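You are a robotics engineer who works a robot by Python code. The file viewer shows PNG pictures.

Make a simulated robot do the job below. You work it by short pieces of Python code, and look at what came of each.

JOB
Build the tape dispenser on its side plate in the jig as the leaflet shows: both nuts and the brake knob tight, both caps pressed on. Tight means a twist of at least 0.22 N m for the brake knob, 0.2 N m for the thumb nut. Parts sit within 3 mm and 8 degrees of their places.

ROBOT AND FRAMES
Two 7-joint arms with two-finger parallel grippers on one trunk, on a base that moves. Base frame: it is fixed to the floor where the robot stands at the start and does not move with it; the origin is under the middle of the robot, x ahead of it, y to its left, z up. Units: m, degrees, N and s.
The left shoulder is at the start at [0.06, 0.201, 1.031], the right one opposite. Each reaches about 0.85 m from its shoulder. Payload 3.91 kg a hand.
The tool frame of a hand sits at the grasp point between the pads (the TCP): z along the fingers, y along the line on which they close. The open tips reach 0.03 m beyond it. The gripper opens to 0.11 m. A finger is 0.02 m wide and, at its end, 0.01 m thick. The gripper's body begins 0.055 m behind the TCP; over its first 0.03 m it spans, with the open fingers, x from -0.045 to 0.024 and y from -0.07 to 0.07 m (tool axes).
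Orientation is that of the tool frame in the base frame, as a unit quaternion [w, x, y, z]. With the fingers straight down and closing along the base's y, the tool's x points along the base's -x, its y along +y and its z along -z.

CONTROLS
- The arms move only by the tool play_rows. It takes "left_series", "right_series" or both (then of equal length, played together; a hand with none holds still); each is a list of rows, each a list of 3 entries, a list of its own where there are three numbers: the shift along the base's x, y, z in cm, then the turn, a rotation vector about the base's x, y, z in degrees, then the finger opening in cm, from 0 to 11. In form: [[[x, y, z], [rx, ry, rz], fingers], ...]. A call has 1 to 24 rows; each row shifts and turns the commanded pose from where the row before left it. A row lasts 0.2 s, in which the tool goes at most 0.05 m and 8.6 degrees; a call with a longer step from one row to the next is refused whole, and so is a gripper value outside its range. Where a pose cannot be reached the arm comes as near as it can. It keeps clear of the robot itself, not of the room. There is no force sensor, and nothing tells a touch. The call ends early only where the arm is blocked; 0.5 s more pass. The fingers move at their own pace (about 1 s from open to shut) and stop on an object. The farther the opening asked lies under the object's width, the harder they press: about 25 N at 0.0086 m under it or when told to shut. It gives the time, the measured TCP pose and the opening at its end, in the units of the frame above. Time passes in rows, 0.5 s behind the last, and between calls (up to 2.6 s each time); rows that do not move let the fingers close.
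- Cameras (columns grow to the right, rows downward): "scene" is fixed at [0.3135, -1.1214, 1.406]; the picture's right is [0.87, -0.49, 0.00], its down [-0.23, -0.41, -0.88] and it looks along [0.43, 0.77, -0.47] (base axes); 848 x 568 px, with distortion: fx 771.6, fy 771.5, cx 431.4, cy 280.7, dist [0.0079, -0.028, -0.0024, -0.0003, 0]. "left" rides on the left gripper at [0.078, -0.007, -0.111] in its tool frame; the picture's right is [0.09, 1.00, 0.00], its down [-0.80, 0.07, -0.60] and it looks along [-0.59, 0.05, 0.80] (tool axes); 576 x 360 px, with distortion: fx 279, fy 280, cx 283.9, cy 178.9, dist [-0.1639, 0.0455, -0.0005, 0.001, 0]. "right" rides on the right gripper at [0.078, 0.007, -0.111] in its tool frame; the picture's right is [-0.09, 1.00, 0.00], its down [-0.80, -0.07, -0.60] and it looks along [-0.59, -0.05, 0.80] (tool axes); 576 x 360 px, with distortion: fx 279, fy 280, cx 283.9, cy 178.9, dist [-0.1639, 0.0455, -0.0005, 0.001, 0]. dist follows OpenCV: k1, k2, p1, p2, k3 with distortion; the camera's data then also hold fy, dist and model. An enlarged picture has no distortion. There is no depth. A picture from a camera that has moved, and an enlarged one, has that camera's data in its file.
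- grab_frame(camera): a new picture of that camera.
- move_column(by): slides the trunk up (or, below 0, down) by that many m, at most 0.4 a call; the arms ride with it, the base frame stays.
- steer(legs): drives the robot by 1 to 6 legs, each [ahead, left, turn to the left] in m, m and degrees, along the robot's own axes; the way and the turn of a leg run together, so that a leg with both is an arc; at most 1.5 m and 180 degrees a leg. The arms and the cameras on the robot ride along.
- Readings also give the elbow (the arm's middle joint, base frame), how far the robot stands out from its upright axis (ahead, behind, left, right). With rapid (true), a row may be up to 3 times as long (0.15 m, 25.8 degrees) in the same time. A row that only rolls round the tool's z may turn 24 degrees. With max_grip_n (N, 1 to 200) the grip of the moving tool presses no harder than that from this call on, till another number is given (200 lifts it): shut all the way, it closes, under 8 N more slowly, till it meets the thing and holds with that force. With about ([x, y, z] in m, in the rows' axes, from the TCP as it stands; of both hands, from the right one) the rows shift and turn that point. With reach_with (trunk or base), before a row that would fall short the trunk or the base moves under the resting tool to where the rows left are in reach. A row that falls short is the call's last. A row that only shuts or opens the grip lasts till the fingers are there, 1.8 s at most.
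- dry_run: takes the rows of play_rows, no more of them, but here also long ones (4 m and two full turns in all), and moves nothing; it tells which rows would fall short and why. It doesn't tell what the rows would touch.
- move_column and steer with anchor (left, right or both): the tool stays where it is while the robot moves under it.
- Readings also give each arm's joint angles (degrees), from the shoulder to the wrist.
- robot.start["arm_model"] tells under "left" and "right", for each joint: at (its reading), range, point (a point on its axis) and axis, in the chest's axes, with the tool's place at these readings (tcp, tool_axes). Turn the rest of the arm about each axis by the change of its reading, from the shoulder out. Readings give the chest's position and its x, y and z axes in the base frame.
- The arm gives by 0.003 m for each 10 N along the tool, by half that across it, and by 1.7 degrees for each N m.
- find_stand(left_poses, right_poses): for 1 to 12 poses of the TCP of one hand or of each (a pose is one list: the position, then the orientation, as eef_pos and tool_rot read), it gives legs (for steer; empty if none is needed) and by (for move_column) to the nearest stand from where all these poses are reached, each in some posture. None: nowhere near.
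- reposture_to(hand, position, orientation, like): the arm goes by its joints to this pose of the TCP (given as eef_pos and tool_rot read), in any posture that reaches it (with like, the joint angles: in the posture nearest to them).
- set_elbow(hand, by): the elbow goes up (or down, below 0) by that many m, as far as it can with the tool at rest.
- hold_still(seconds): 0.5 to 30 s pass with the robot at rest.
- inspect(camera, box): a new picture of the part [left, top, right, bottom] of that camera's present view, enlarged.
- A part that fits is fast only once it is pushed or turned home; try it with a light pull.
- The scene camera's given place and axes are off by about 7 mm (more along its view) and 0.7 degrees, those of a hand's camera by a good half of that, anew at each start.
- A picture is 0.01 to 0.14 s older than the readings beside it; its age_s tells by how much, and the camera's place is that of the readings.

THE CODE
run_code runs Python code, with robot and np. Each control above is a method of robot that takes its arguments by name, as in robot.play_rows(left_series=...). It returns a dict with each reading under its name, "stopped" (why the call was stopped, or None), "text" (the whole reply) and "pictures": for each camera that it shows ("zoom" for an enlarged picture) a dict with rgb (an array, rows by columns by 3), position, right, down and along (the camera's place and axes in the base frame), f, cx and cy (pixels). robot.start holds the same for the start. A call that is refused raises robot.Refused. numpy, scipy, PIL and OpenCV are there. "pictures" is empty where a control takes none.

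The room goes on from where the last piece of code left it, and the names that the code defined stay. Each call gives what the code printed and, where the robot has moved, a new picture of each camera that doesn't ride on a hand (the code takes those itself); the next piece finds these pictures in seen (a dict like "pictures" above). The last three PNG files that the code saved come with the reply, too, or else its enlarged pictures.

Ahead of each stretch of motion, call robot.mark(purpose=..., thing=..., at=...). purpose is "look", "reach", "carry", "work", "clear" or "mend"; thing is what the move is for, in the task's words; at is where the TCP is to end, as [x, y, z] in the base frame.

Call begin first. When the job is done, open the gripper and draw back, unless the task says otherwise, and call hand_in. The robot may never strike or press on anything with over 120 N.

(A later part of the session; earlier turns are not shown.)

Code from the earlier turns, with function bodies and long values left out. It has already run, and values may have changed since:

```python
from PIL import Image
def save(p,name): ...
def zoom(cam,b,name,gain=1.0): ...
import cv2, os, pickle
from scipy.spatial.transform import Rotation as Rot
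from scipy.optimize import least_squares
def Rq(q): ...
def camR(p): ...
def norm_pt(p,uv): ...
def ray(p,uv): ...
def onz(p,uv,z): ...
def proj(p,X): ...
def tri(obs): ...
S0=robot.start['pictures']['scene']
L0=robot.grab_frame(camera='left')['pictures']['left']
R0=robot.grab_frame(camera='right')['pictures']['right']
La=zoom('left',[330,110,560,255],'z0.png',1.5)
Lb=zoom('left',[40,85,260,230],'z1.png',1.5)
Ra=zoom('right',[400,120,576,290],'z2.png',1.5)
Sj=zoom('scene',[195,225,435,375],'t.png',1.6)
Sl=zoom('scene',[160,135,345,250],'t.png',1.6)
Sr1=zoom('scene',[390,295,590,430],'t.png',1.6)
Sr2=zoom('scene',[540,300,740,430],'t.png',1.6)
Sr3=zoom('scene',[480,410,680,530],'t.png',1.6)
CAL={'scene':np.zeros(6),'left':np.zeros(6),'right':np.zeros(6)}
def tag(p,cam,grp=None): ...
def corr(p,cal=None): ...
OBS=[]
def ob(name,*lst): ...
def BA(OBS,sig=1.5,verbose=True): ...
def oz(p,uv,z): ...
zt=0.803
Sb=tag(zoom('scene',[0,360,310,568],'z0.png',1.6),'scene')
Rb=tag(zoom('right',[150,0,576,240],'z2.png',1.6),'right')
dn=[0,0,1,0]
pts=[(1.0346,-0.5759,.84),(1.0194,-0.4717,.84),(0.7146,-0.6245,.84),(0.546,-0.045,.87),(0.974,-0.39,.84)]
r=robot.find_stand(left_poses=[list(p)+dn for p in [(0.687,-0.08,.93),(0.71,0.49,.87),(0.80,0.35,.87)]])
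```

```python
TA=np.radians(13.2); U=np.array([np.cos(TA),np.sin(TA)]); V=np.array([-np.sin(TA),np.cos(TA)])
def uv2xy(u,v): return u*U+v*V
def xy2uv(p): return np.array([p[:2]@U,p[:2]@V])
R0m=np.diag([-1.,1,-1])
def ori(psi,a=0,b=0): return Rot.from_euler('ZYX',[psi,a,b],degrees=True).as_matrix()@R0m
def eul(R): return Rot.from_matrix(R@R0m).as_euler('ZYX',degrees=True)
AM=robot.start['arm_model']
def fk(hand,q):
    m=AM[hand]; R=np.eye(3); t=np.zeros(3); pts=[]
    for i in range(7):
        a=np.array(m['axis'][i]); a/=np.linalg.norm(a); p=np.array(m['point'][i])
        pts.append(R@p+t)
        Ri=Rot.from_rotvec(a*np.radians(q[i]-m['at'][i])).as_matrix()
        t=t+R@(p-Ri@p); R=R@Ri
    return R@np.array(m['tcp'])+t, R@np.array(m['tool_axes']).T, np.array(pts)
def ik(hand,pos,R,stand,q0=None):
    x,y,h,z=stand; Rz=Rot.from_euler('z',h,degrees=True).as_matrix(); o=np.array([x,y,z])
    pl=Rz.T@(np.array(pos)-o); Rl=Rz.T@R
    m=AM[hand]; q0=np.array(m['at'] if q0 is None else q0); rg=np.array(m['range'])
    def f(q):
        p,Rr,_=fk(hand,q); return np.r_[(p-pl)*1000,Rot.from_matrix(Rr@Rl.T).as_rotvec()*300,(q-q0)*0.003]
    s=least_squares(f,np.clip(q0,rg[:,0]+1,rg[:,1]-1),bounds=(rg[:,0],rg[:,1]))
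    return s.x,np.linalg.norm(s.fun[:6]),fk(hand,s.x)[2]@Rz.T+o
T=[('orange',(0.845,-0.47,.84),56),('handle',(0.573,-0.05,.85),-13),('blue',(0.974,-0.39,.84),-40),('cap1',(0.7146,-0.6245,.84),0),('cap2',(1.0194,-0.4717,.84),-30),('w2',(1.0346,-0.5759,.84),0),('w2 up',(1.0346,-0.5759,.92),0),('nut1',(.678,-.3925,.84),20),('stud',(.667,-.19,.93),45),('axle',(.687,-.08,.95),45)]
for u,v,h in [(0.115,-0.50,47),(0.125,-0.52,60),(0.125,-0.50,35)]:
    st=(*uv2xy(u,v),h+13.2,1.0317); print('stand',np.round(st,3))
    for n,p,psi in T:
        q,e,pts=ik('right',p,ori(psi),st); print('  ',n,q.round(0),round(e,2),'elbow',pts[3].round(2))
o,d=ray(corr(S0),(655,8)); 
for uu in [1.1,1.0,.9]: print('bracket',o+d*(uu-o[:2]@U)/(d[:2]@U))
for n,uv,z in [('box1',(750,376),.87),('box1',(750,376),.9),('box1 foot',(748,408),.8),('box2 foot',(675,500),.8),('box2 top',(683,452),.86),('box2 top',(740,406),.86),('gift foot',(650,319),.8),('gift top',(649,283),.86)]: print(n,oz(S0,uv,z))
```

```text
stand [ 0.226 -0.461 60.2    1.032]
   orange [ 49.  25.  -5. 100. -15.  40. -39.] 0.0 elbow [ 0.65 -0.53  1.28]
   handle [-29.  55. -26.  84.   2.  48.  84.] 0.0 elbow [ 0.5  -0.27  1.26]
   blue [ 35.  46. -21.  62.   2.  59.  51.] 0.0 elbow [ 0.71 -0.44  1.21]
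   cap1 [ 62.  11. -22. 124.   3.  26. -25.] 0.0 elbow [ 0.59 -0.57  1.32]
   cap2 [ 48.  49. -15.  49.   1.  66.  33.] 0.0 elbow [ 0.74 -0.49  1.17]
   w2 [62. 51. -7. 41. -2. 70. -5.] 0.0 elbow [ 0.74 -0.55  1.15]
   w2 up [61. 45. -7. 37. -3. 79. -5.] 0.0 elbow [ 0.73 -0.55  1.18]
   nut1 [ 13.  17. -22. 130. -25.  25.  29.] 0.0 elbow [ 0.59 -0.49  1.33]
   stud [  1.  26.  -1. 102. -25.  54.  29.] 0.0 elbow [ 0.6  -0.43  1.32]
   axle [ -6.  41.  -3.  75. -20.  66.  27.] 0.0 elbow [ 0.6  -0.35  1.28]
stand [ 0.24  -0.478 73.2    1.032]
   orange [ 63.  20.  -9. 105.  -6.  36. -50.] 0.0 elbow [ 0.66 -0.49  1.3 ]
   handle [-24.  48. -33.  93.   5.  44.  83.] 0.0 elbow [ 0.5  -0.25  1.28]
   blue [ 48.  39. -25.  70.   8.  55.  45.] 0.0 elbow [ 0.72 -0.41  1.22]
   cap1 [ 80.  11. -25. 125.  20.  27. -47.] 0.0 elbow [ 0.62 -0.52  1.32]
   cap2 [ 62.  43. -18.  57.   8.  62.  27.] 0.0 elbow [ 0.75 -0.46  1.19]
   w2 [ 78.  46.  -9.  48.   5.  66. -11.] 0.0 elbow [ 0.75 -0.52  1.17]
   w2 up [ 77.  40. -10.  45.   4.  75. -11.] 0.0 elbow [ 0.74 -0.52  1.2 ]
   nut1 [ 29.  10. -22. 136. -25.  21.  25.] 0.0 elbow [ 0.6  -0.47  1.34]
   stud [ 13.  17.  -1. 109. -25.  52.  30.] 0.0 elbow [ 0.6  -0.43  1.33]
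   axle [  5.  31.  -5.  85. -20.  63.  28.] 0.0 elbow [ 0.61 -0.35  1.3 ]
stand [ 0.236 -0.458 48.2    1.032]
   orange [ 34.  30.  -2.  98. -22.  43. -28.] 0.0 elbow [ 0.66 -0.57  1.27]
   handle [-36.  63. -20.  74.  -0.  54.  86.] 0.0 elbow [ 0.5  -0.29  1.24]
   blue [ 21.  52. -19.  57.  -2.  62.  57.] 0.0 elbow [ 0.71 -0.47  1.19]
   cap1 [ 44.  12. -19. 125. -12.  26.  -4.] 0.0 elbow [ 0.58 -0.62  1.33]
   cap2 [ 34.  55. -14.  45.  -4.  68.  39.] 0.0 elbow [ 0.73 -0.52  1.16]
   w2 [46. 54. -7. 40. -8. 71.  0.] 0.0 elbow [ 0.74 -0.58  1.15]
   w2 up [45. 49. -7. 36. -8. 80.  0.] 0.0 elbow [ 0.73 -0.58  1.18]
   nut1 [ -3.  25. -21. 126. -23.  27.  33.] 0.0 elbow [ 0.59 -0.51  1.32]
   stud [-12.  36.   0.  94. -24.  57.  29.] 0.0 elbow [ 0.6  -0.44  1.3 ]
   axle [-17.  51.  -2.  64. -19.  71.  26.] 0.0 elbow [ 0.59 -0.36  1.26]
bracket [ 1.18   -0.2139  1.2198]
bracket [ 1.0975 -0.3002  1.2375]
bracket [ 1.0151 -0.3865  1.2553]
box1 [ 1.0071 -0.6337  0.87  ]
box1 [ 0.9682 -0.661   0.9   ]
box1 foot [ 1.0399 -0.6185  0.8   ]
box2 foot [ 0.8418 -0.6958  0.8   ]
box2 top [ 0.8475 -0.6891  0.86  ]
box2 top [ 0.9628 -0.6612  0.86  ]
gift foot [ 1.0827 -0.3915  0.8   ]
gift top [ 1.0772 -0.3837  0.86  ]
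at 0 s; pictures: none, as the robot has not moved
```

```python
F1=tag(zoom('right',[130,115,226,175],'z0.png',2.0),'right','R0')
F2=tag(zoom('right',[360,105,456,165],'z1.png',2.0),'right','R0')
st=robot.start
Rt=Rq(st['right_tool_rot']); pt=np.array(st['right_eef_pos'])
for s,F in [(-1,F1),(1,F2)]:
    X=np.array([[x,s*y,0.03] for x in (-.01,.01) for y in (.055,.065)])@Rt.T+pt
    print(proj(F,X).round(1).tolist(),F['f'])
zoom('scene',[0,200,120,330],'z2.png',1.6)
```

```text
[[393.2, 294.7], [305.8, 301.1], [339.0, 134.3], [245.3, 141.8]] 1524.2
[[74.4, 278.0], [166.3, 271.3], [95.0, 110.2], [194.1, 102.4]] 1485.0
at 0 s; pictures: z0.png, z1.png, z2.png
```

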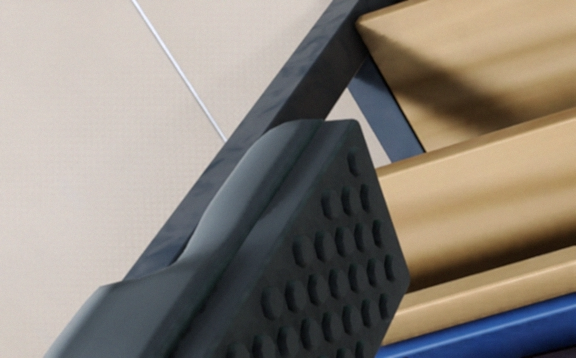

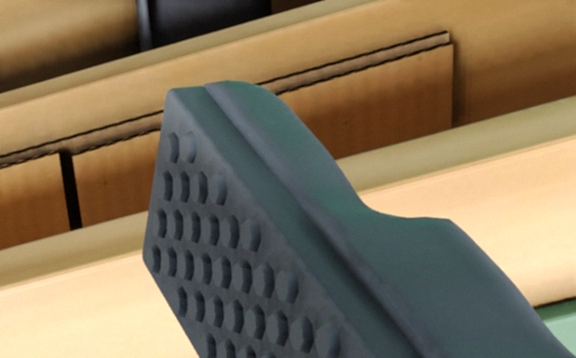

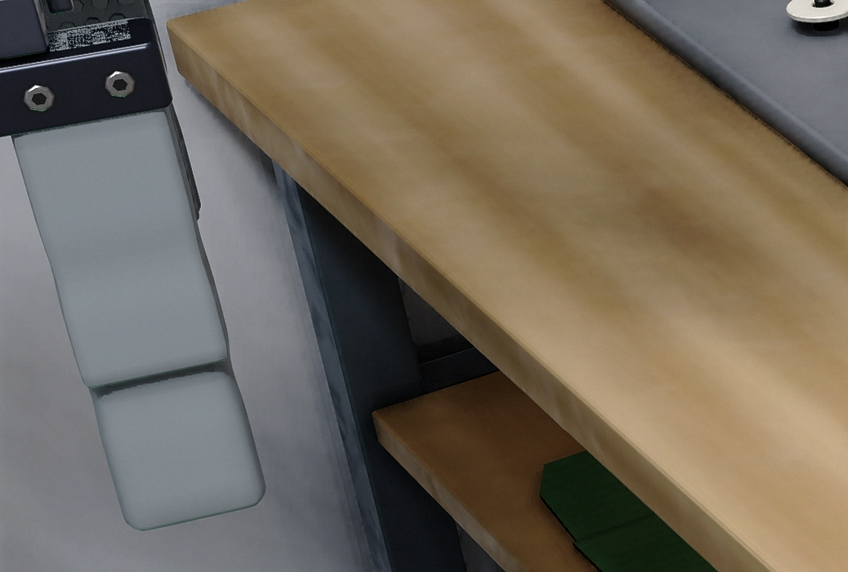

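```python
def toolpic(p,pos,R):
    q=dict(p); q['position']=R.T@(np.array(p['position'])-pos)
    for k in ['right','down','along']: q[k]=R.T@np.array(p[k])
    return q
for F,uvs in [(F1,[(357,120),(410,285)]),(F2,[(168,89),(143,259)])]:
    q=toolpic(F,pt,Rt); print(q['position'],q['along'],[onz(q,uv,0.03) for uv in uvs])
G1=tag(zoom('left',[130,110,226,170],'z0.png',2.0),'left','L0')
G2=tag(zoom('left',[350,125,446,185],'z1.png',2.0),'left','L0')
G3=tag(zoom('right',[60,190,260,300],'z2.png',2.0),'right','R0')
```

```text
[ 0.0785  0.0092 -0.1122] [-0.5908 -0.0532  0.805 ] [array([ 0.0115, -0.0526,  0.03  ]), array([-0.0089, -0.0528,  0.03  ])]
[ 0.0785  0.0092 -0.1122] [-0.5908 -0.0532  0.805 ] [array([0.0117, 0.0621, 0.03  ]), array([-0.0082,  0.0622,  0.03  ])]
at 0 s; pictures: z0.png, z1.png, z2.png
```

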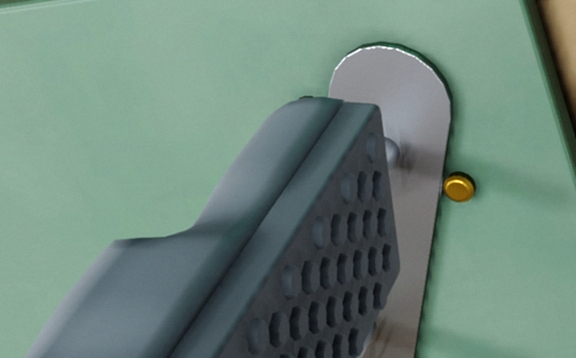

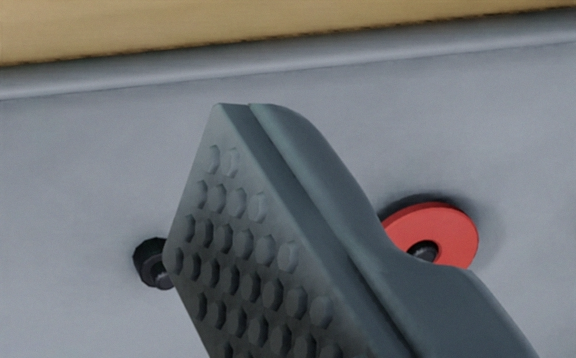

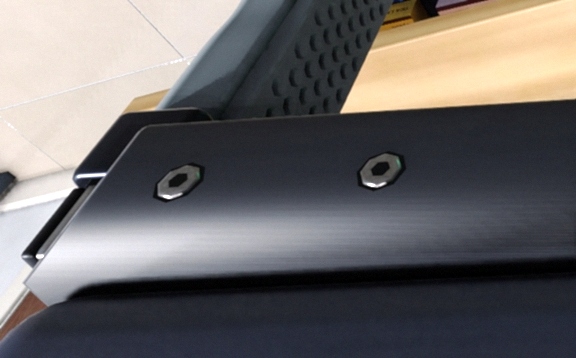

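```python
LAST={}
def upd(r):
    for k in r:
        if k not in('pictures','text'): LAST[k]=r[k]
    return r
upd(robot.start)
def meas(h): return np.array(LAST[h+'_eef_pos']),Rq(LAST[h+'_tool_rot'])
CMD={}
def resync(h):
    p,R=meas(h); e=eul(R)
    if h in CMD: e[0]=CMD[h][3]+((e[0]-CMD[h][3]+180)%360-180)
    CMD[h]=np.r_[p,e,CMD[h][6] if h in CMD else 0.11]
for h in ['left','right']: resync(h)
def plan(start,wps,smooth=2.0):
    """wps: list of dict(p=,psi=,a=,b=,g=,v= m/row, w= deg/row, n= min rows). returns states per row"""
    S=[np.array(start,float)];Ts=[0.]
    for w in wps:
        s=S[-1].copy()
        if 'p' in w: s[:3]=w['p']
        if 'dp' in w: s[:3]+=w['dp']
        if 'z' in w: s[2]=w['z']
        for i,k in enumerate(['psi','a','b','g']):
            if k in w: s[3+i]=w[k]
        ang=np.linalg.norm(s[3:6]-S[-1][3:6])
        d=max(np.linalg.norm(s[:3]-S[-1][:3])/w.get('v',0.042),ang/w.get('w',8.0),w.get('n',0.01))
        S.append(s);Ts.append(Ts[-1]+d)
    S=np.array(S);Ts=np.array(Ts)
    n=int(np.ceil(Ts[-1]+smooth-1e-6)); Ts*= (n-smooth)/Ts[-1]
    out=[]
    ker=np.linspace(-smooth,0,21) if smooth>0 else np.zeros(1)
    for k in range(1,n+1):
        out.append([np.interp(k+ker,Ts,S[:,j]).mean() for j in range(7)])
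    return np.array(out)
def torows(start,states):
    rows=[];prev=np.array(start)
    for s in states:
        rv=Rot.from_matrix(ori(*s[3:6])@ori(*prev[3:6]).T).as_rotvec(degrees=True)
        rows.append([[float(x) for x in np.round((s[:3]-prev[:3])*100,5)],[float(x) for x in np.round(rv,4)],float(np.clip(round(s[6]*100,3),0,11))]); prev=s
    return rows
def status(h):
    p,R=meas(h); e=eul(R); c=CMD[h]
    print(h,'pos',p,'eul',e.round(2),'open',LAST[h+'_opening'],'| meas-cmd mm',((p-c[:3])*1000).round(1),'deg',((e-c[3:6]+180)%360-180).round(2),'| q',LAST[h+'_joint angles'],'chest z',LAST['chest position'][2],'t',LAST['time_s'])
def go(dry=False,smooth=2.0,kw={},**hw):
    st={h:plan(CMD[h],w,smooth) for h,w in hw.items()}
    n=max(len(s) for s in st.values())
    for h in st:
        if len(st[h])<n: st[h]=np.vstack([st[h]]+[st[h][-1:]]*(n-len(st[h])))
    nc=int(np.ceil(n/24)); edges=np.round(np.linspace(0,n,nc+1)).astype(int)
    if dry:
        k=int(np.ceil(n/24)); idx=list(range(n-1,-1,-k))[::-1]
        r=robot.dry_run(**{h+'_series':torows(CMD[h],st[h][idx]) for h in st}); print(n,'rows;',r['text']); return r
    for a,b in zip(edges[:-1],edges[1:]):
        r=upd(robot.play_rows(**{h+'_series':torows(CMD[h],st[h][a:b]) for h in st},**kw))
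        for h in st: CMD[h]=st[h][b-1].copy()
        if r['stopped']:
            print('STOPPED',r['stopped']); print(r['text']); break
    for h in st: status(h)
    return r
mv=dict(left=[dict(p=[0.54,0.18,1.04],psi=-92,a=-30,b=0)],right=[dict(p=[0.302,-0.54,1.0],psi=-3.5,a=0,b=0,g=0.06,v=0.015)])
go(dry=True,**mv)
# predicted view of the left camera at the stand
Rz=Rot.from_euler('z',60,degrees=True).as_matrix(); o=np.array([.226,-.461,0])
def simcam(h,pos,R):
    p0={'left':L0,'right':R0}[h]; q=toolpic(p0,np.array(robot.start[h+'_eef_pos']),Rq(robot.start[h+'_tool_rot']))
    q['position']=R@q['position']+pos
    for k in ['right','down','along']: q[k]=R@q[k]
    return q
q=simcam('left',o+Rz@np.array([0.54,0.18,1.04]),ori(-32,-30)); print(q['position'],proj(q,[[.546,-.045,.855],[.6,-.057,.855],[.687,-.08,.9],[.667,-.19,.89],[.667,-.19,.81],[.731,-.155,.92]]))
```

```text
15 rows; every row is in reach
[0.2312 0.156  1.0972] [[270.2654 132.0847]
 [279.8234 149.2471]
 [289.4377 191.886 ]
 [238.7279 191.0258]
 [242.61   157.3626]
 [267.5049 211.6722]]
at 0 s; pictures: scene
```

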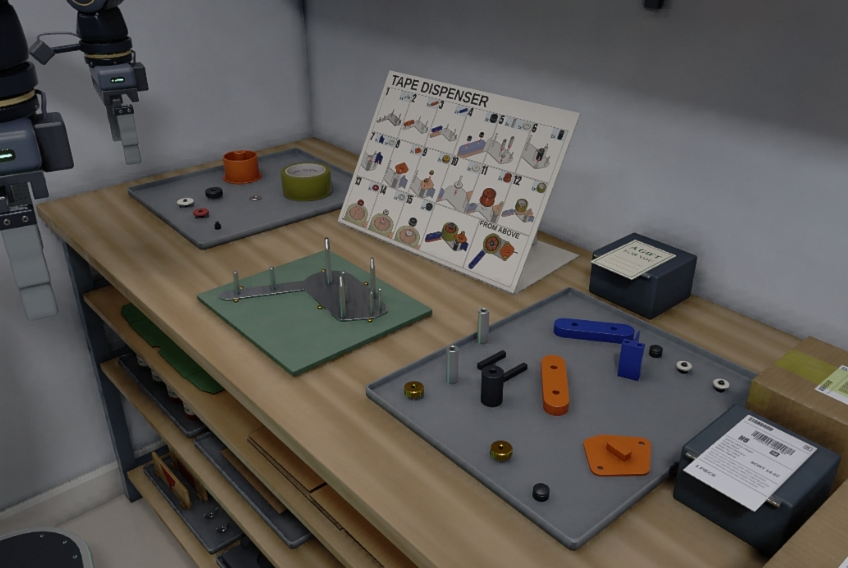

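```python
def zc(cam,c,k=6,grp=None):
    W,H=(848,568) if cam=='scene' else (576,360)
    w,h=W/k,H/k
    x0=min(max(c[0]-w/2,0),W-w); y0=min(max(c[1]-h/2,0),H-h)
    p=robot.inspect(camera=cam,box=[int(round(x0)),int(round(y0)),int(round(x0+w)),int(round(y0+h))])['pictures']['zoom']
    return tag(p,cam,grp)
def show(p,name,gain=1.6,scale=1,gamma=1.0,marks=None,crop=None):
    im=p['rgb'] if isinstance(p,dict) else p
    im=(np.clip(im.astype(float)*gain/255,0,1)**gamma*255).astype(np.uint8)
    ox=oy=0
    if crop is not None: ox,oy=crop[:2]; im=im[crop[1]:crop[3],crop[0]:crop[2]]
    if scale!=1: im=cv2.resize(im,None,fx=scale,fy=scale,interpolation=cv2.INTER_CUBIC)
    im=np.ascontiguousarray(im)
    if marks is not None:
        for m in marks:
            m=(np.atleast_2d(m)-[ox,oy]+.5)*scale-.5
            if len(m)==1:
                x,y=np.round(m[0]).astype(int); cv2.drawMarker(im,(int(x),int(y)),(0,255,0),cv2.MARKER_CROSS,9,1)
            else: cv2.polylines(im,[np.round(m*16).astype(np.int32)],False,(0,255,0),1,cv2.LINE_AA,4)
    if name: Image.fromarray(im).save(name)
    return im
SZ={n:zc('scene',c) for n,c in dict(handle=(265,280),cluster=(355,282),jigfar=(340,262),jignear=(300,335),sp=(465,355),nut1=(440,385),orange=(545,385),blue=(600,335),far=(675,362),cover=(610,455),cap1=(520,470),left1=(215,200),left2=(280,178)).items()}
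show(SZ['handle'],'z0.png'); show(SZ['cluster'],'z1.png'); show(SZ['left1'],'z2.png')
```

```text
at 0 s; pictures: z0.png, z1.png, z2.png
```

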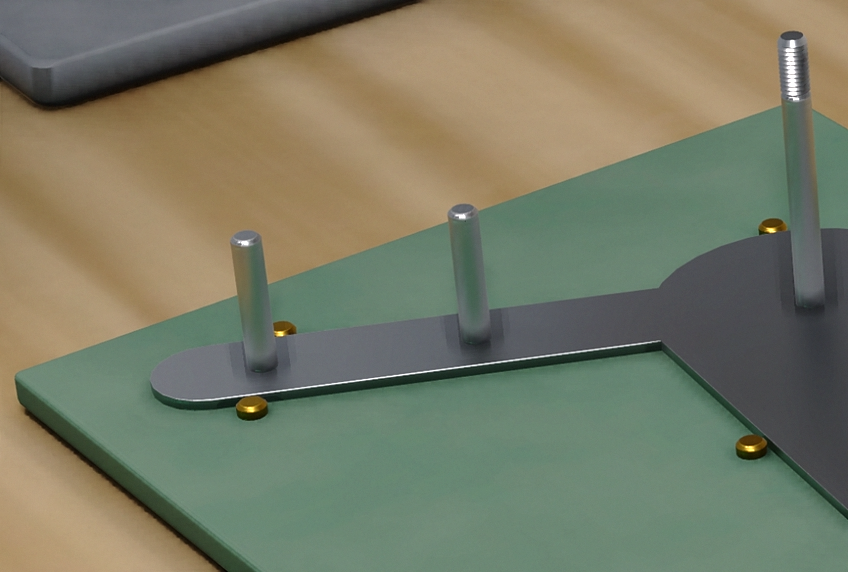

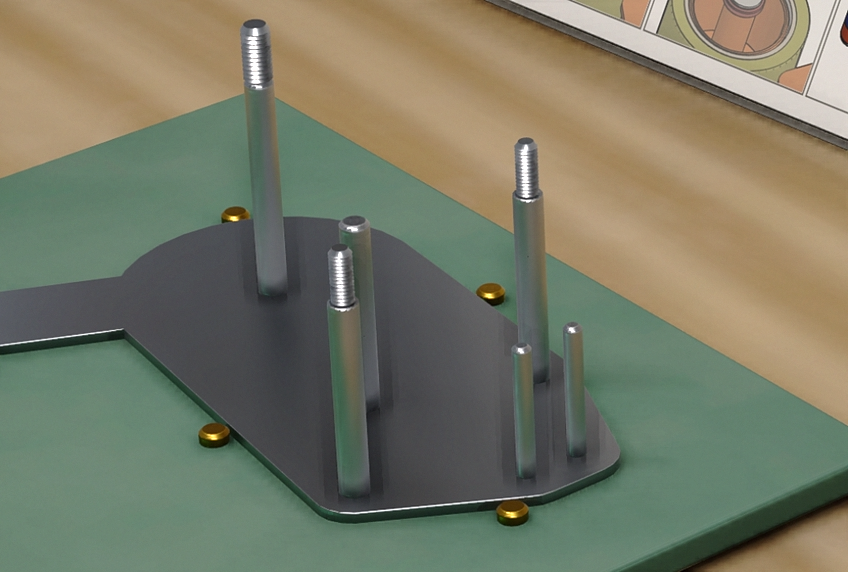

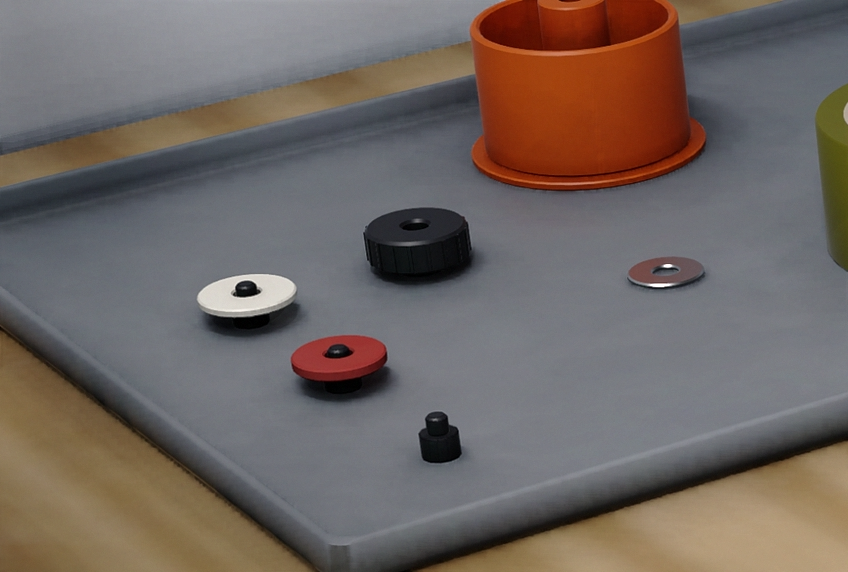

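```python
robot.mark(purpose='reach',thing='orange grip half',at=[0.845,-0.47,1.0])
r=go(left=[dict(p=[0.54,0.18,1.04],psi=-92,a=-35,b=0)],right=[dict(p=[0.302,-0.54,1.0],psi=-3.5,a=0,b=0,g=0.06,v=0.015)])
print(r['text'])
def snap(cam,grp=None):
    return tag(robot.grab_frame(camera=cam)['pictures'][cam],cam,grp)
L1=snap('left','L1'); R1=snap('right','R1')
for h,p in [('left',L1),('right',R1)]:
    q=toolpic(p,*meas(h)); print(q['position'],q['along'],q['right'])
show(L1,'z0.png'); show(R1,'z1.png')
```

```text
left pos [0.5375 0.1823 1.0393] eul [-92.15 -34.97   0.08] open 0.11 | meas-cmd mm [-2.5  2.3 -0.7] deg [-0.15  0.03  0.08] | q [17.3, 33.9, 22.2, 73.4, 2.9, 75.5, -91.1] chest z 1.0317 t 4.5
right pos [ 0.2992 -0.5382  1.0014] eul [-3.32  0.23  0.11] open 0.0601 | meas-cmd mm [-2.8  1.8  1.4] deg [0.18 0.23 0.11] | q [41.0, 7.2, -6.9, 93.0, -13.7, 65.4, -40.2] chest z 1.0317 t 4.5
time_s: 4.5
left_eef_pos: [0.5375, 0.1823, 1.0393]
left_tool_rot: [0.209, 0.687, 0.662, -0.216]
left_opening: 0.11
left_joint angles: [17.3, 33.9, 22.2, 73.4, 2.9, 75.5, -91.1]
left_elbow: [0.2392, 0.3529, 1.2745]
right_eef_pos: [0.2992, -0.5382, 1.0014]
right_tool_rot: [-0.002, 0.029, 1.0, 0.001]
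right_opening: 0.0601
right_joint angles: [41.0, 7.2, -6.9, 93.0, -13.7, 65.4, -40.2]
right_elbow: [0.0918, -0.3413, 1.3358]
left joints allow a turn about the tool's z of: [120.0, -290.0]
right joints allow a turn about the tool's z of: [210.0, -130.0]
trunk travel left (down, up): [-0.475, 0.115]
robot x, y, heading: [0.0013, 0.0022, 0.1]
stands out: [0.61, 0.287, 0.422, 0.596]
chest position: [0.0017, 0.0001, 1.0317]
chest axes: [[1.0, 0.0, -0.0016], [0.0, 1.0, 0.0004], [0.0016, -0.0004, 1.0]]
[ 0.0776 -0.0063 -0.1108] [-0.5934  0.0519  0.8032] [0.0895 0.9961 0.0018]
[ 0.079   0.0078 -0.1123] [-0.5943 -0.0542  0.8024] [-0.0877  0.9962  0.0023]
at 4 s; pictures: scene, z0.png, z1.png
```

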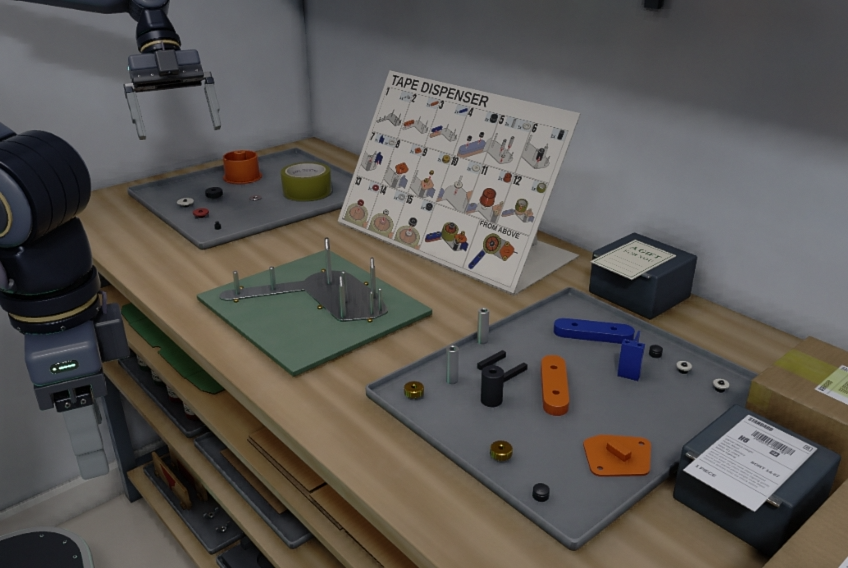

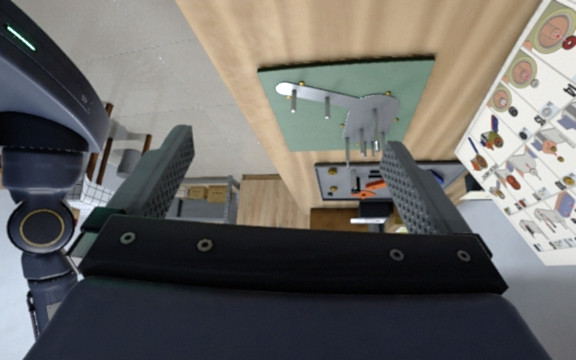

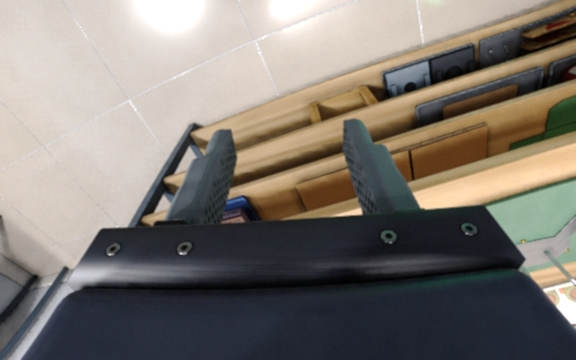

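```python
for h,p0,p1 in [('left',L0,L1),('right',R0,R1)]:
    print(h,p0['position'],p1['position'])
    for p,e in [(p0,(0,0,0)),(p1,CMD[h][3:6])]:
        R=ori(*e); print(R.T@camR(p))
LJ1=zc('left',(315,100),6,'L1'); LJ2=zc('left',(365,135),5,'L1'); LT=zc('left',(360,180),6,'L1')
F3=zc('right',(225,150),6,'R1'); F4=zc('right',(355,140),6,'R1')
show(LJ1,'z0.png',1.0,1.5); show(LJ2,'z1.png',1.0,1.5); show(np.hstack([F3['rgb'],F4['rgb']]),'z2.png',1.5)
```

```text
left [0.3609 0.0675 1.1681] [0.5358 0.3096 1.0856]
[[ 0.0872 -0.8025 -0.5902]
 [ 0.9962  0.0697  0.0524]
 [-0.0009 -0.5925  0.8056]]
[[ 0.0874 -0.8003 -0.5932]
 [ 0.9962  0.0713  0.0506]
 [ 0.0018 -0.5953  0.8035]]
right [ 0.2136 -0.5023  1.2626] [ 0.2212 -0.5261  1.114 ]
[[-0.0871 -0.8021 -0.5908]
 [ 0.9962 -0.0702 -0.0516]
 [-0.0001 -0.5931  0.8051]]
[[-0.0846 -0.802  -0.5913]
 [ 0.9964 -0.0676 -0.0509]
 [ 0.0008 -0.5934  0.8049]]
at 4 s; pictures: z0.png, z1.png, z2.png
```

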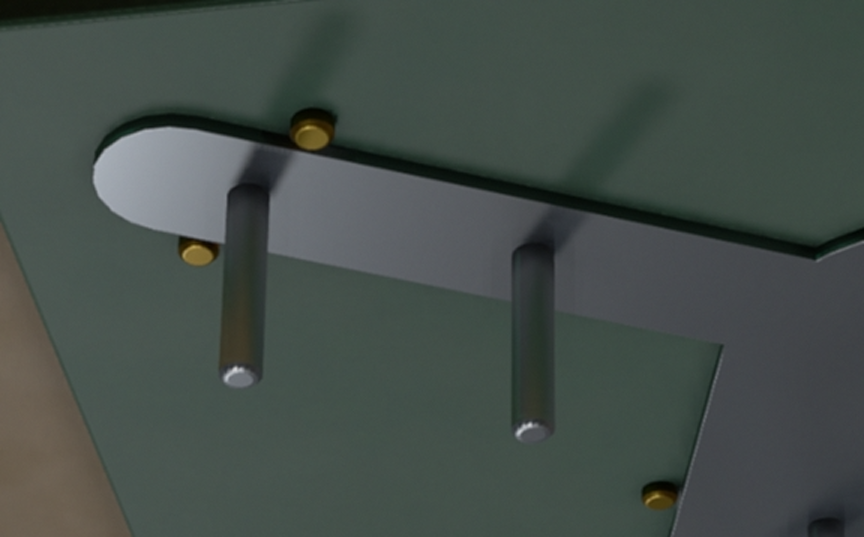

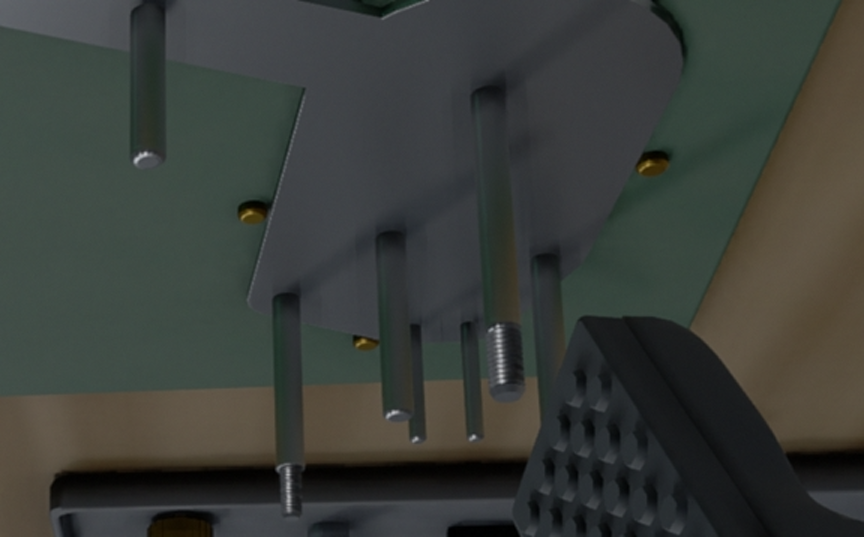

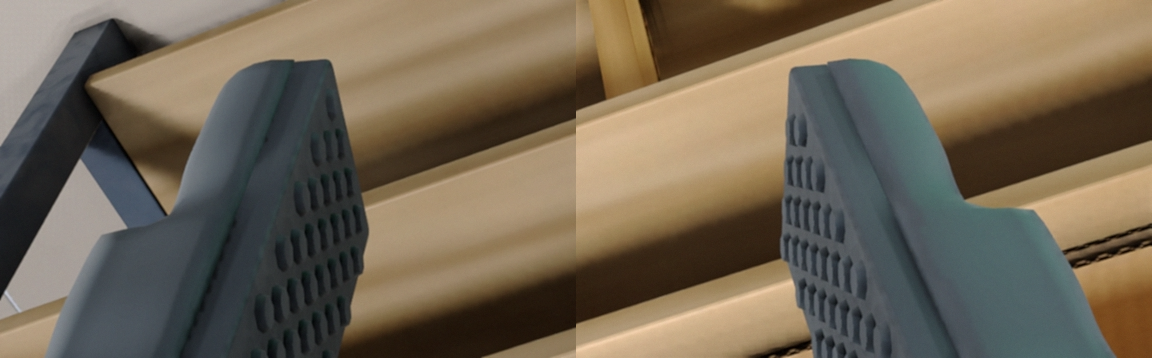

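```python
def arcleg(x,y,h):
    x0,y0,h0=LAST['robot x, y, heading']; th=np.radians(h-h0)
    d=Rot.from_euler('z',-np.radians(h0)-th/2).as_matrix()[:2,:2]@np.array([x-x0,y-y0])/np.sinc(th/2/np.pi)
    return [float(d[0]),float(d[1]),float(h-h0)]
leg=arcleg(0.222,-0.462,60); print(leg)
r=upd(robot.steer(legs=[leg])); print(r['text'])
for h in ['left','right']: resync(h); status(h)
L2=snap('left','L2'); R2=snap('right','R2')
show(L2,'z0.png',1,1.5); show(R2,'z1.png',1,1.5)
```

```text
[-0.043363272557432275, -0.5364202697481826, 59.9]
time_s: 7.6
left_eef_pos: [0.3336, 0.0928, 1.0391]
left_tool_rot: [0.29, 0.266, 0.915, -0.084]
left_opening: 0.11
left_joint angles: [17.4, 33.9, 22.2, 73.3, 2.9, 75.6, -91.1]
left_elbow: [0.0353, -0.0796, 1.2753]
right_eef_pos: [0.8333, -0.4779, 1.001]
right_tool_rot: [-0.001, -0.472, 0.882, 0.0]
right_opening: 0.0601
right_joint angles: [41.0, 7.2, -6.9, 92.9, -13.7, 65.5, -40.2]
right_elbow: [0.5625, -0.5604, 1.3371]
trunk travel left (down, up): [-0.475, 0.115]
robot x, y, heading: [0.219, -0.464, 59.9]
stands out: [0.61, 0.287, 0.423, 0.595]
chest position: [0.2191, -0.4625, 1.0302]
chest axes: [[0.5051, 0.8631, -0.0018], [-0.8631, 0.5051, -0.0003], [0.0007, 0.0017, 1.0]]
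cut short: leg 1
left pos [0.3336 0.0928 1.0391] eul [-32.43 -35.16   0.04] open 0.11 | meas-cmd mm [0. 0. 0.] deg [0. 0. 0.] | q [17.4, 33.9, 22.2, 73.3, 2.9, 75.6, -91.1] chest z 1.0302 t 7.6
right pos [ 0.8333 -0.4779  1.001 ] eul [56.31  0.1   0.05] open 0.0601 | meas-cmd mm [0. 0. 0.] deg [0. 0. 0.] | q [41.0, 7.2, -6.9, 92.9, -13.7, 65.5, -40.2] chest z 1.0302 t 7.6
at 8 s; pictures: scene, z0.png, z1.png
```

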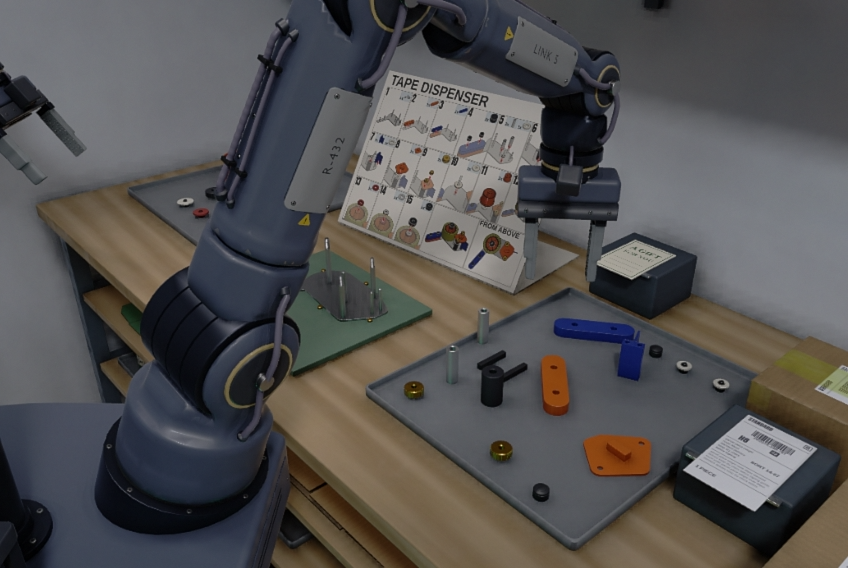

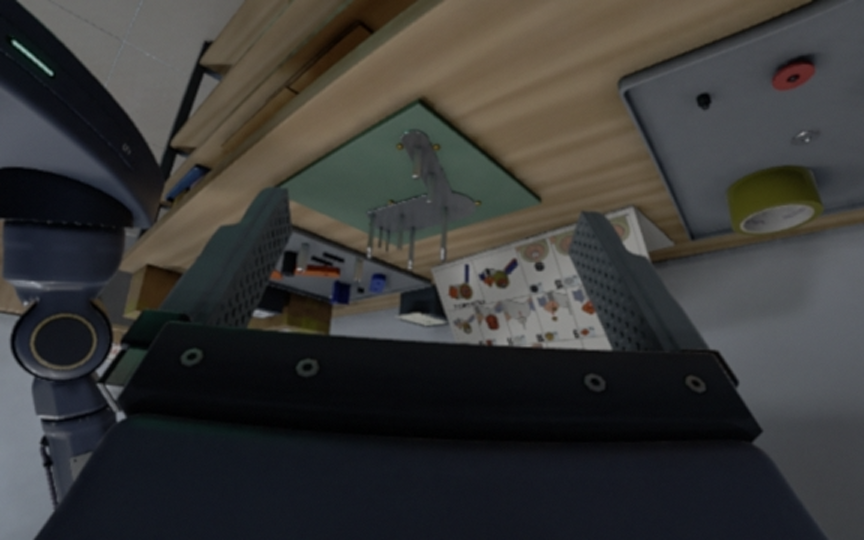

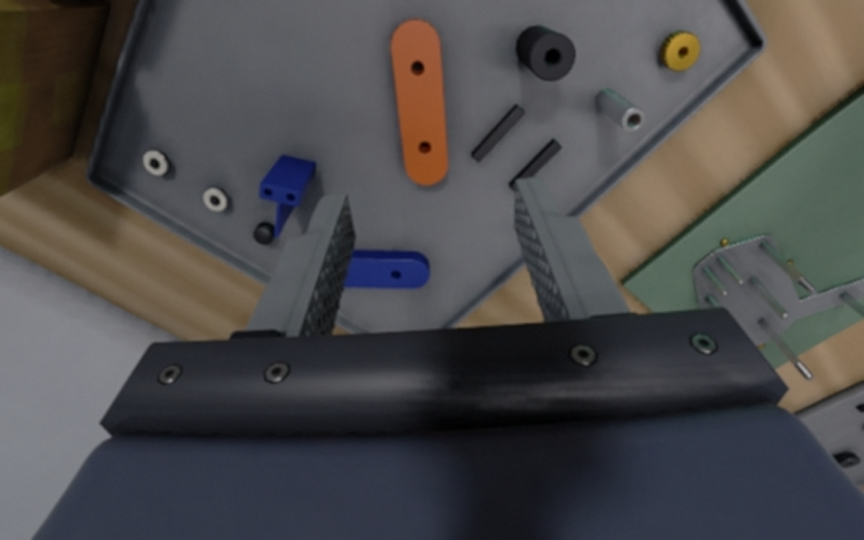

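```python
print(r['stopped'],r.keys())
S2=tag(seen['scene'],'scene')
for uv in [(283,440),(288,480),(250,567),(255,412)]:
    print([xy2uv(oz(S2,uv,z)).round(3) for z in (0.86,0.88,0.9)])
LJ3=zc('left',(280,105),6,'L2'); LJ4=zc('left',(280,152),6,'L2')
show(LJ3,'z0.png',1.5,1.5); show(LJ4,'z1.png',1.5,1.5)
RA1=zc('right',(280,67),3,'R2'); show(RA1,'z2.png',1.2,1.5)
```

```text
None dict_keys(['stopped', 'text', 'time_s', 'left_eef_pos', 'left_tool_rot', 'left_opening', 'left_joint angles', 'left_elbow', 'right_eef_pos', 'right_tool_rot', 'right_opening', 'right_joint angles', 'right_elbow', 'trunk travel left (down, up)', 'robot x, y, heading', 'stands out', 'chest position', 'chest axes', 'cut short', 'pictures'])
[array([ 0.361, -0.566]), array([ 0.349, -0.588]), array([ 0.338, -0.61 ])]
[array([ 0.331, -0.623]), array([ 0.321, -0.643]), array([ 0.311, -0.663])]
[array([ 0.246, -0.695]), array([ 0.239, -0.713]), array([ 0.232, -0.73 ])]
[array([ 0.363, -0.503]), array([ 0.351, -0.527]), array([ 0.34 , -0.551])]
at 8 s; pictures: z0.png, z1.png, z2.png
```

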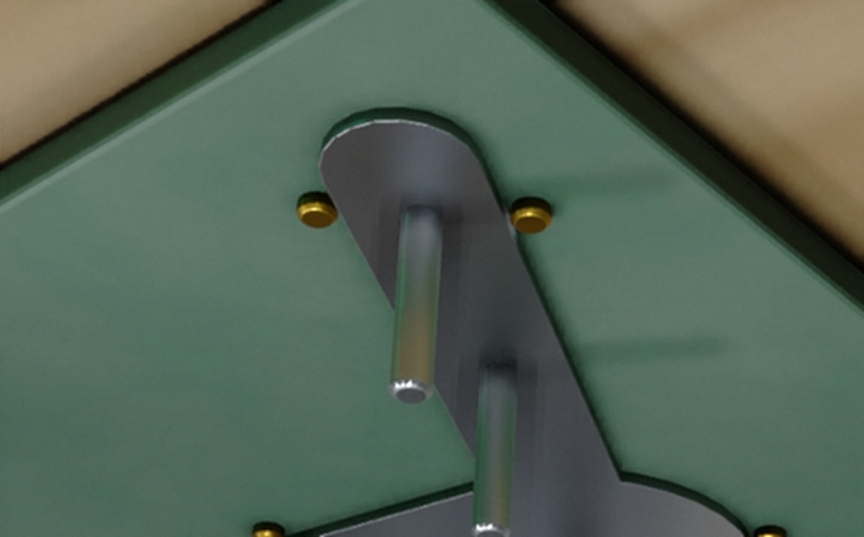

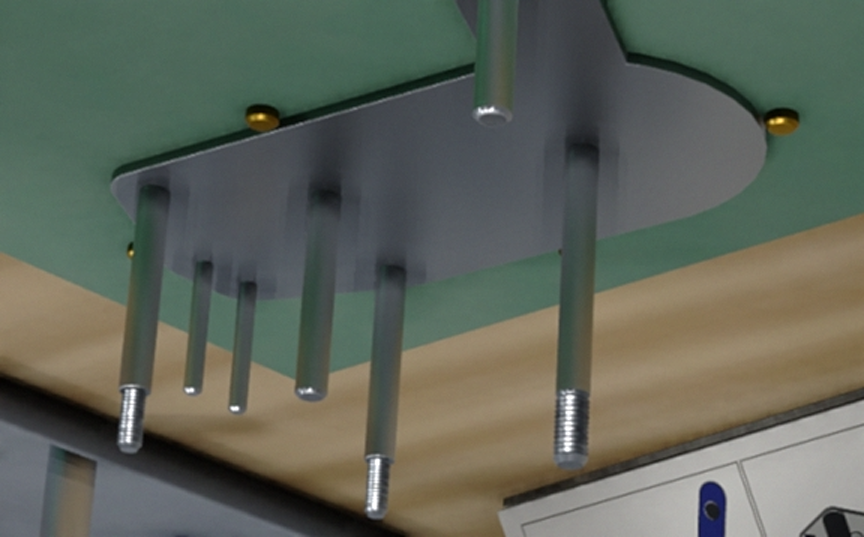

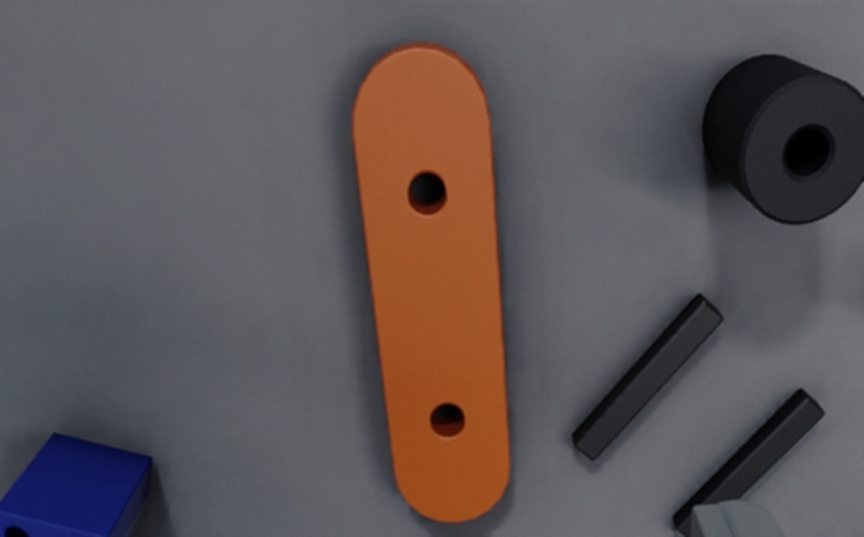

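```python
RB1=zc('right',(400,55),3,'R2'); RB2=zc('right',(160,130),3.6,'R2'); RB3=zc('right',(510,195),4,'R2'); RB4=zc('right',(260,175),6,'R2')
def un(uv,s): return (np.array(uv,float)+.5)/s-.5
OBS=[]
def obp(p,s=1,**kw):
    for n,uv in kw.items(): OBS.append((n,p,un(uv,s)))
obp(SZ['handle'],pin1=(245,236),pin2=(462,210),axle=(792,35),br2=(283,326),br3=(251,403),br1=(772,224),br4=(751,441),cL=(659,289),cR=(662,342))
obp(SZ['cluster'],axle=(254,24),mid=(354,221),near=(339,247),far=(525,141),b1=(521,346),b2=(573,325),br1=(234,211),br4=(214,430),br5=(490,289),br6=(512,507))
obp(LJ1,1.5,pin1=(239,378),pin2=(533,433),br2=(312,135),br3=(198,254),br4=(659,498),cL=(817,260),cR=(723,345))
obp(LJ2,1.5,pin2=(148,160),br4=(252,214),br5=(653,167),br6=(365,344),axle=(507,394),mid=(398,415),near=(291,514),b1=(419,439),b2=(476,437))
obp(LJ3,1.5,pin1=(411,395),br3=(317,216),br2=(531,221))
obp(LJ4,1.5,pin2=(492,118),br4=(262,121),br1=(783,125),axle=(570,462),mid=(311,396),near=(129,449),far=(375,515),b1=(192,391),b2=(237,409))
obp(RA1,1.5,o2=(427,192),o1=(448,419),roller=(808,151))
obp(Sr1,o1=(693,305),o2=(702,411),roller=(435,323),sp1=(264,226),sp2=(396,65),nut1=(102,387))
obp(Sr2,bl1=(146,113),bl2=(311,130),k1=(370,188),k2=(421,201),w1p=(611,276),w2p=(768,354))
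obp(Lb,br1=(451,299),br2=(445,147)); obp(La,white=(308,135),knob=(297,208),hub=(379,327)); obp(Sl,white=(116,319),knob=(246,273),hub=(366,100))
obp(Ra,pin1=(441,113),pin2=(404,156),br3=(397,87))
show(RB1,'z0.png',1.5,1.5); show(RB2,'z1.png',1.5,1.5); show(np.hstack([RB3['rgb'],RB4['rgb']]),'z2.png',1.3)
```

```text
at 8 s; pictures: z0.png, z1.png, z2.png
```

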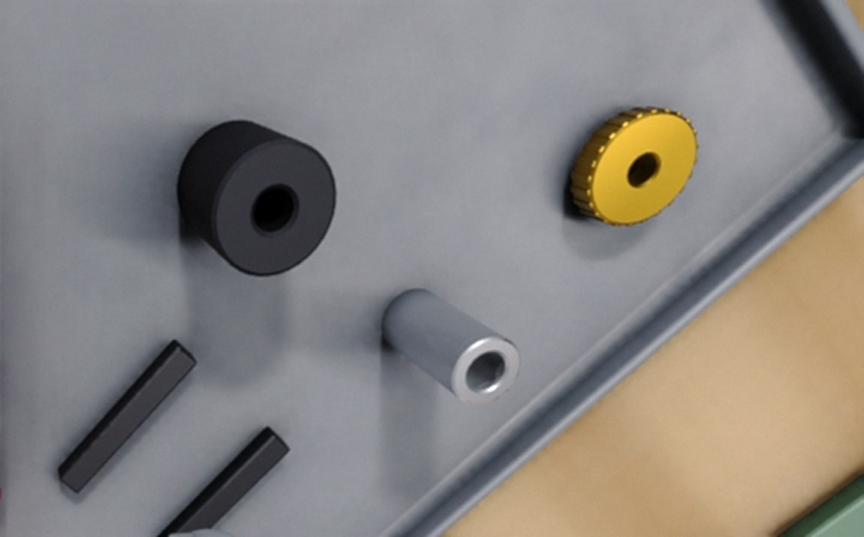

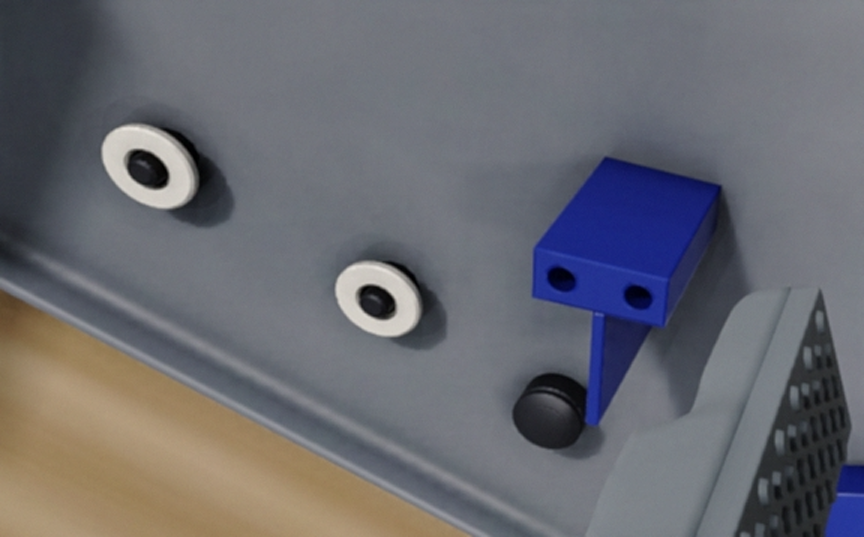

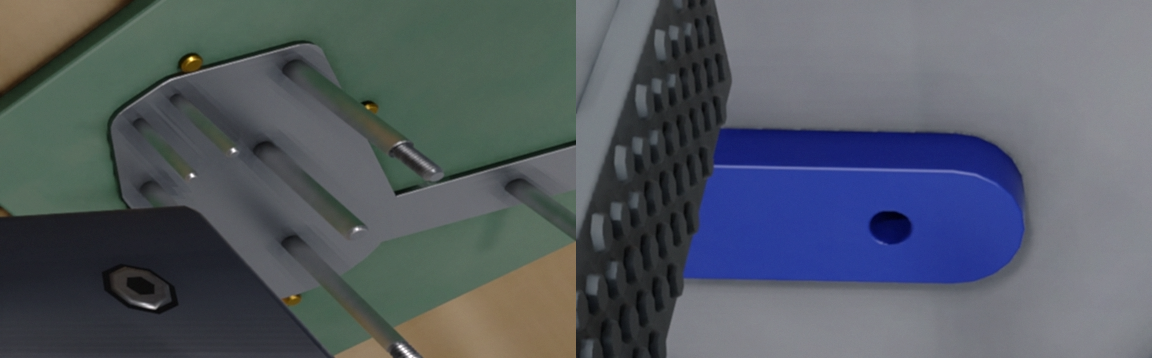

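```python
obp(RB1,1.5,sp1=(486,371),nut1=(644,170))
obp(RB2,1.5,k2=(561,278),k1=(638,297),w1=(378,299),w2=(150,167)); obp(Sr2,w1=(610,286),w2=(767,364))
obp(RB3,br6=(192,65),b1=(233,151),b2=(193,175),mid=(359,232),near=(435,176),cR=(395,195),br4=(372,107))
obp(RB4,bl1=(891-576,227))
GC={}
def corr(p,cal=None,gc=None):
    c=(cal or CAL)[p['cam']]
    R=camR(p); q=dict(p); pos=np.array(p['position'])+R@c[:3]
    R2=R@Rot.from_rotvec(c[3:]).as_matrix()
    g=(GC if gc is None else gc).get(p['grp'])
    if g is not None: pos=pos+g[:3]; R2=Rot.from_rotvec(g[3:]).as_matrix()@R2
    q['position']=pos; q['right'],q['down'],q['along']=R2.T
    return q
P={}
def BA(OBS,st=0.0006,sr=0.1,sig=0.8,verbose=2,extra=None):
    cnt={}
    for n,p,uv in OBS: cnt.setdefault(n,set()).add(p['grp'])
    O=[o for o in OBS if len(cnt[o[0]])>1]
    names=sorted({o[0] for o in O}); grps=sorted({o[1]['grp'] for o in O if o[1]['grp']})
    X0=[tri([(corr(p),uv) for n,p,uv in O if n==m])[0] for m in names]
    cams=['scene','left','right']; ng=len(grps); k=18+6*ng
    pri=np.r_[[.005,.005,.008]+[np.radians(.5)]*3,([.003]*3+[np.radians(.3)]*3)*2,([st]*3+[np.radians(sr)]*3)*ng]
    pics={}
    for i,(n,p,uv) in enumerate(O): pics.setdefault(id(p),(p,[]))[1].append(i)
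    idx=np.array([names.index(o[0]) for o in O]); UV=np.array([o[2] for o in O])
    def f(x):
        cal={c:x[6*i:6*i+6] for i,c in enumerate(cams)}; gc={g:x[18+6*i:24+6*i] for i,g in enumerate(grps)}; X=x[k:].reshape(-1,3)
        r=np.zeros_like(UV)
        for p,ii in pics.values(): r[ii]=(proj(corr(p,cal,gc),X[idx[ii]])-UV[ii])/sig
        ex=extra(cal,gc,dict(zip(names,X))) if extra else []
        return np.r_[r.ravel(),x[:k]/pri,ex]
    s=least_squares(f,np.r_[np.concatenate([CAL[c] for c in cams]),np.concatenate([GC.get(g,np.zeros(6)) for g in grps]),np.ravel(X0)],x_scale=0.001,loss='soft_l1',f_scale=2.5,max_nfev=30)
    for i,c in enumerate(cams): CAL[c]=s.x[6*i:6*i+6]
    for i,g in enumerate(grps): GC[g]=s.x[18+6*i:24+6*i]
    P.update(zip(names,s.x[k:].reshape(-1,3)))
    res=s.fun[:2*len(O)].reshape(-1,2)*sig
    print('cost',round(s.cost,1),'rms px',res.std().round(2))
    fm=lambda c:np.r_[c[:3]*1000,np.degrees(c[3:])].round(2)
    if verbose>0:
        for c in cams: print(c,fm(CAL[c]))
        for g in grps: print(g,fm(GC[g]))
        print('big',[(o[0],o[1]['grp'],e.round(1).tolist()) for o,e in zip(O,res) if np.abs(e).max()>2])
    if verbose>1:
        for n in names: print(n,P[n])
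    return s
BA(OBS,st=1e-5,sr=1e-3,verbose=1)
BA(OBS,verbose=2)
for h,p in [('left',L2),('right',R2)]:
    q=toolpic(p,*meas(h)); print(q['position'],q['along'],q['right'])
```

```text
cost 47.0 rms px 0.6
scene [-2.13 -0.77 -3.41 -0.27 -0.52 -0.28]
left [-4.23  0.24  0.17  0.21 -0.13  0.19]
right [-2.1  -0.57  3.   -0.46 -0.14 -0.02]
L0 [ 0. -0.  0. -0. -0. -0.]
L1 [-0. -0.  0. -0.  0. -0.]
L2 [ 0.  0. -0.  0.  0.  0.]
R0 [ 0.  0.  0.  0. -0. -0.]
R2 [ 0. -0. -0. -0. -0.  0.]
big [('br6', 'R2', [1.0, -2.1]), ('cR', 'R2', [0.5, -2.3]), ('br4', 'R2', [-2.8, 2.1])]
cost 42.6 rms px 0.57
scene [-4.11 -2.42 -4.39 -0.4  -0.44 -0.26]
left [-3.48 -1.07 -0.35  0.16 -0.21  0.1 ]
right [-1.4   0.05  2.92 -0.21 -0.18  0.04]
L0 [-0.1   0.    0.1  -0.   -0.01  0.01]
L1 [-0.2   0.11  0.03 -0.01 -0.   -0.04]
L2 [ 0.22 -0.06 -0.09  0.03  0.03  0.01]
R0 [ 0.1  -0.01  0.08  0.02 -0.02 -0.03]
R2 [ 0.02 -0.06 -0.17 -0.02 -0.03  0.02]
big [('br4', 'R2', [-2.7, 2.5])]
axle [ 0.6853 -0.0864  0.8954]
b1 [ 0.7049 -0.2072  0.8534]
b2 [ 0.7204 -0.2037  0.8534]
bl1 [ 0.9485 -0.3805  0.8198]
br1 [ 0.6927 -0.0394  0.8168]
br2 [ 0.556  -0.0333  0.8169]
br3 [ 0.5374 -0.0695  0.817 ]
br4 [ 0.6436 -0.1494  0.8168]
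br5 [ 0.7367 -0.1142  0.8167]
br6 [ 0.6949 -0.2202  0.817 ]
cL [ 0.6522 -0.0601  0.8165]
cR [ 0.6424 -0.0888  0.8168]
far [ 0.7273 -0.1631  0.8852]
hub [0.7078 0.478  0.861 ]
k1 [ 0.9405 -0.4969  0.858 ]
k2 [ 0.9496 -0.51    0.858 ]
knob [0.623  0.3896 0.8212]
mid [ 0.6827 -0.1558  0.8701]
near [ 0.6639 -0.1936  0.8851]
nut1 [ 0.674  -0.4021  0.8188]
o1 [ 0.8557 -0.4555  0.8212]
o2 [ 0.825  -0.5015  0.8211]
pin1 [ 0.5457 -0.0511  0.8552]
pin2 [ 0.5999 -0.0633  0.8551]
roller [ 0.7543 -0.4619  0.8524]
sp1 [ 0.7317 -0.3998  0.8576]
w1 [ 1.0165 -0.5305  0.8167]
w2 [ 1.0288 -0.5839  0.8162]
white [0.5601 0.3674 0.8193]
[ 0.078  -0.0086 -0.1123] [-0.5911  0.052   0.805 ] [0.0883 0.9961 0.0006]
[ 0.0777  0.0068 -0.1134] [-0.5929 -0.0529  0.8036] [-0.0873  0.9962  0.0012]
at 8 s; pictures: none, as the robot has not moved
```

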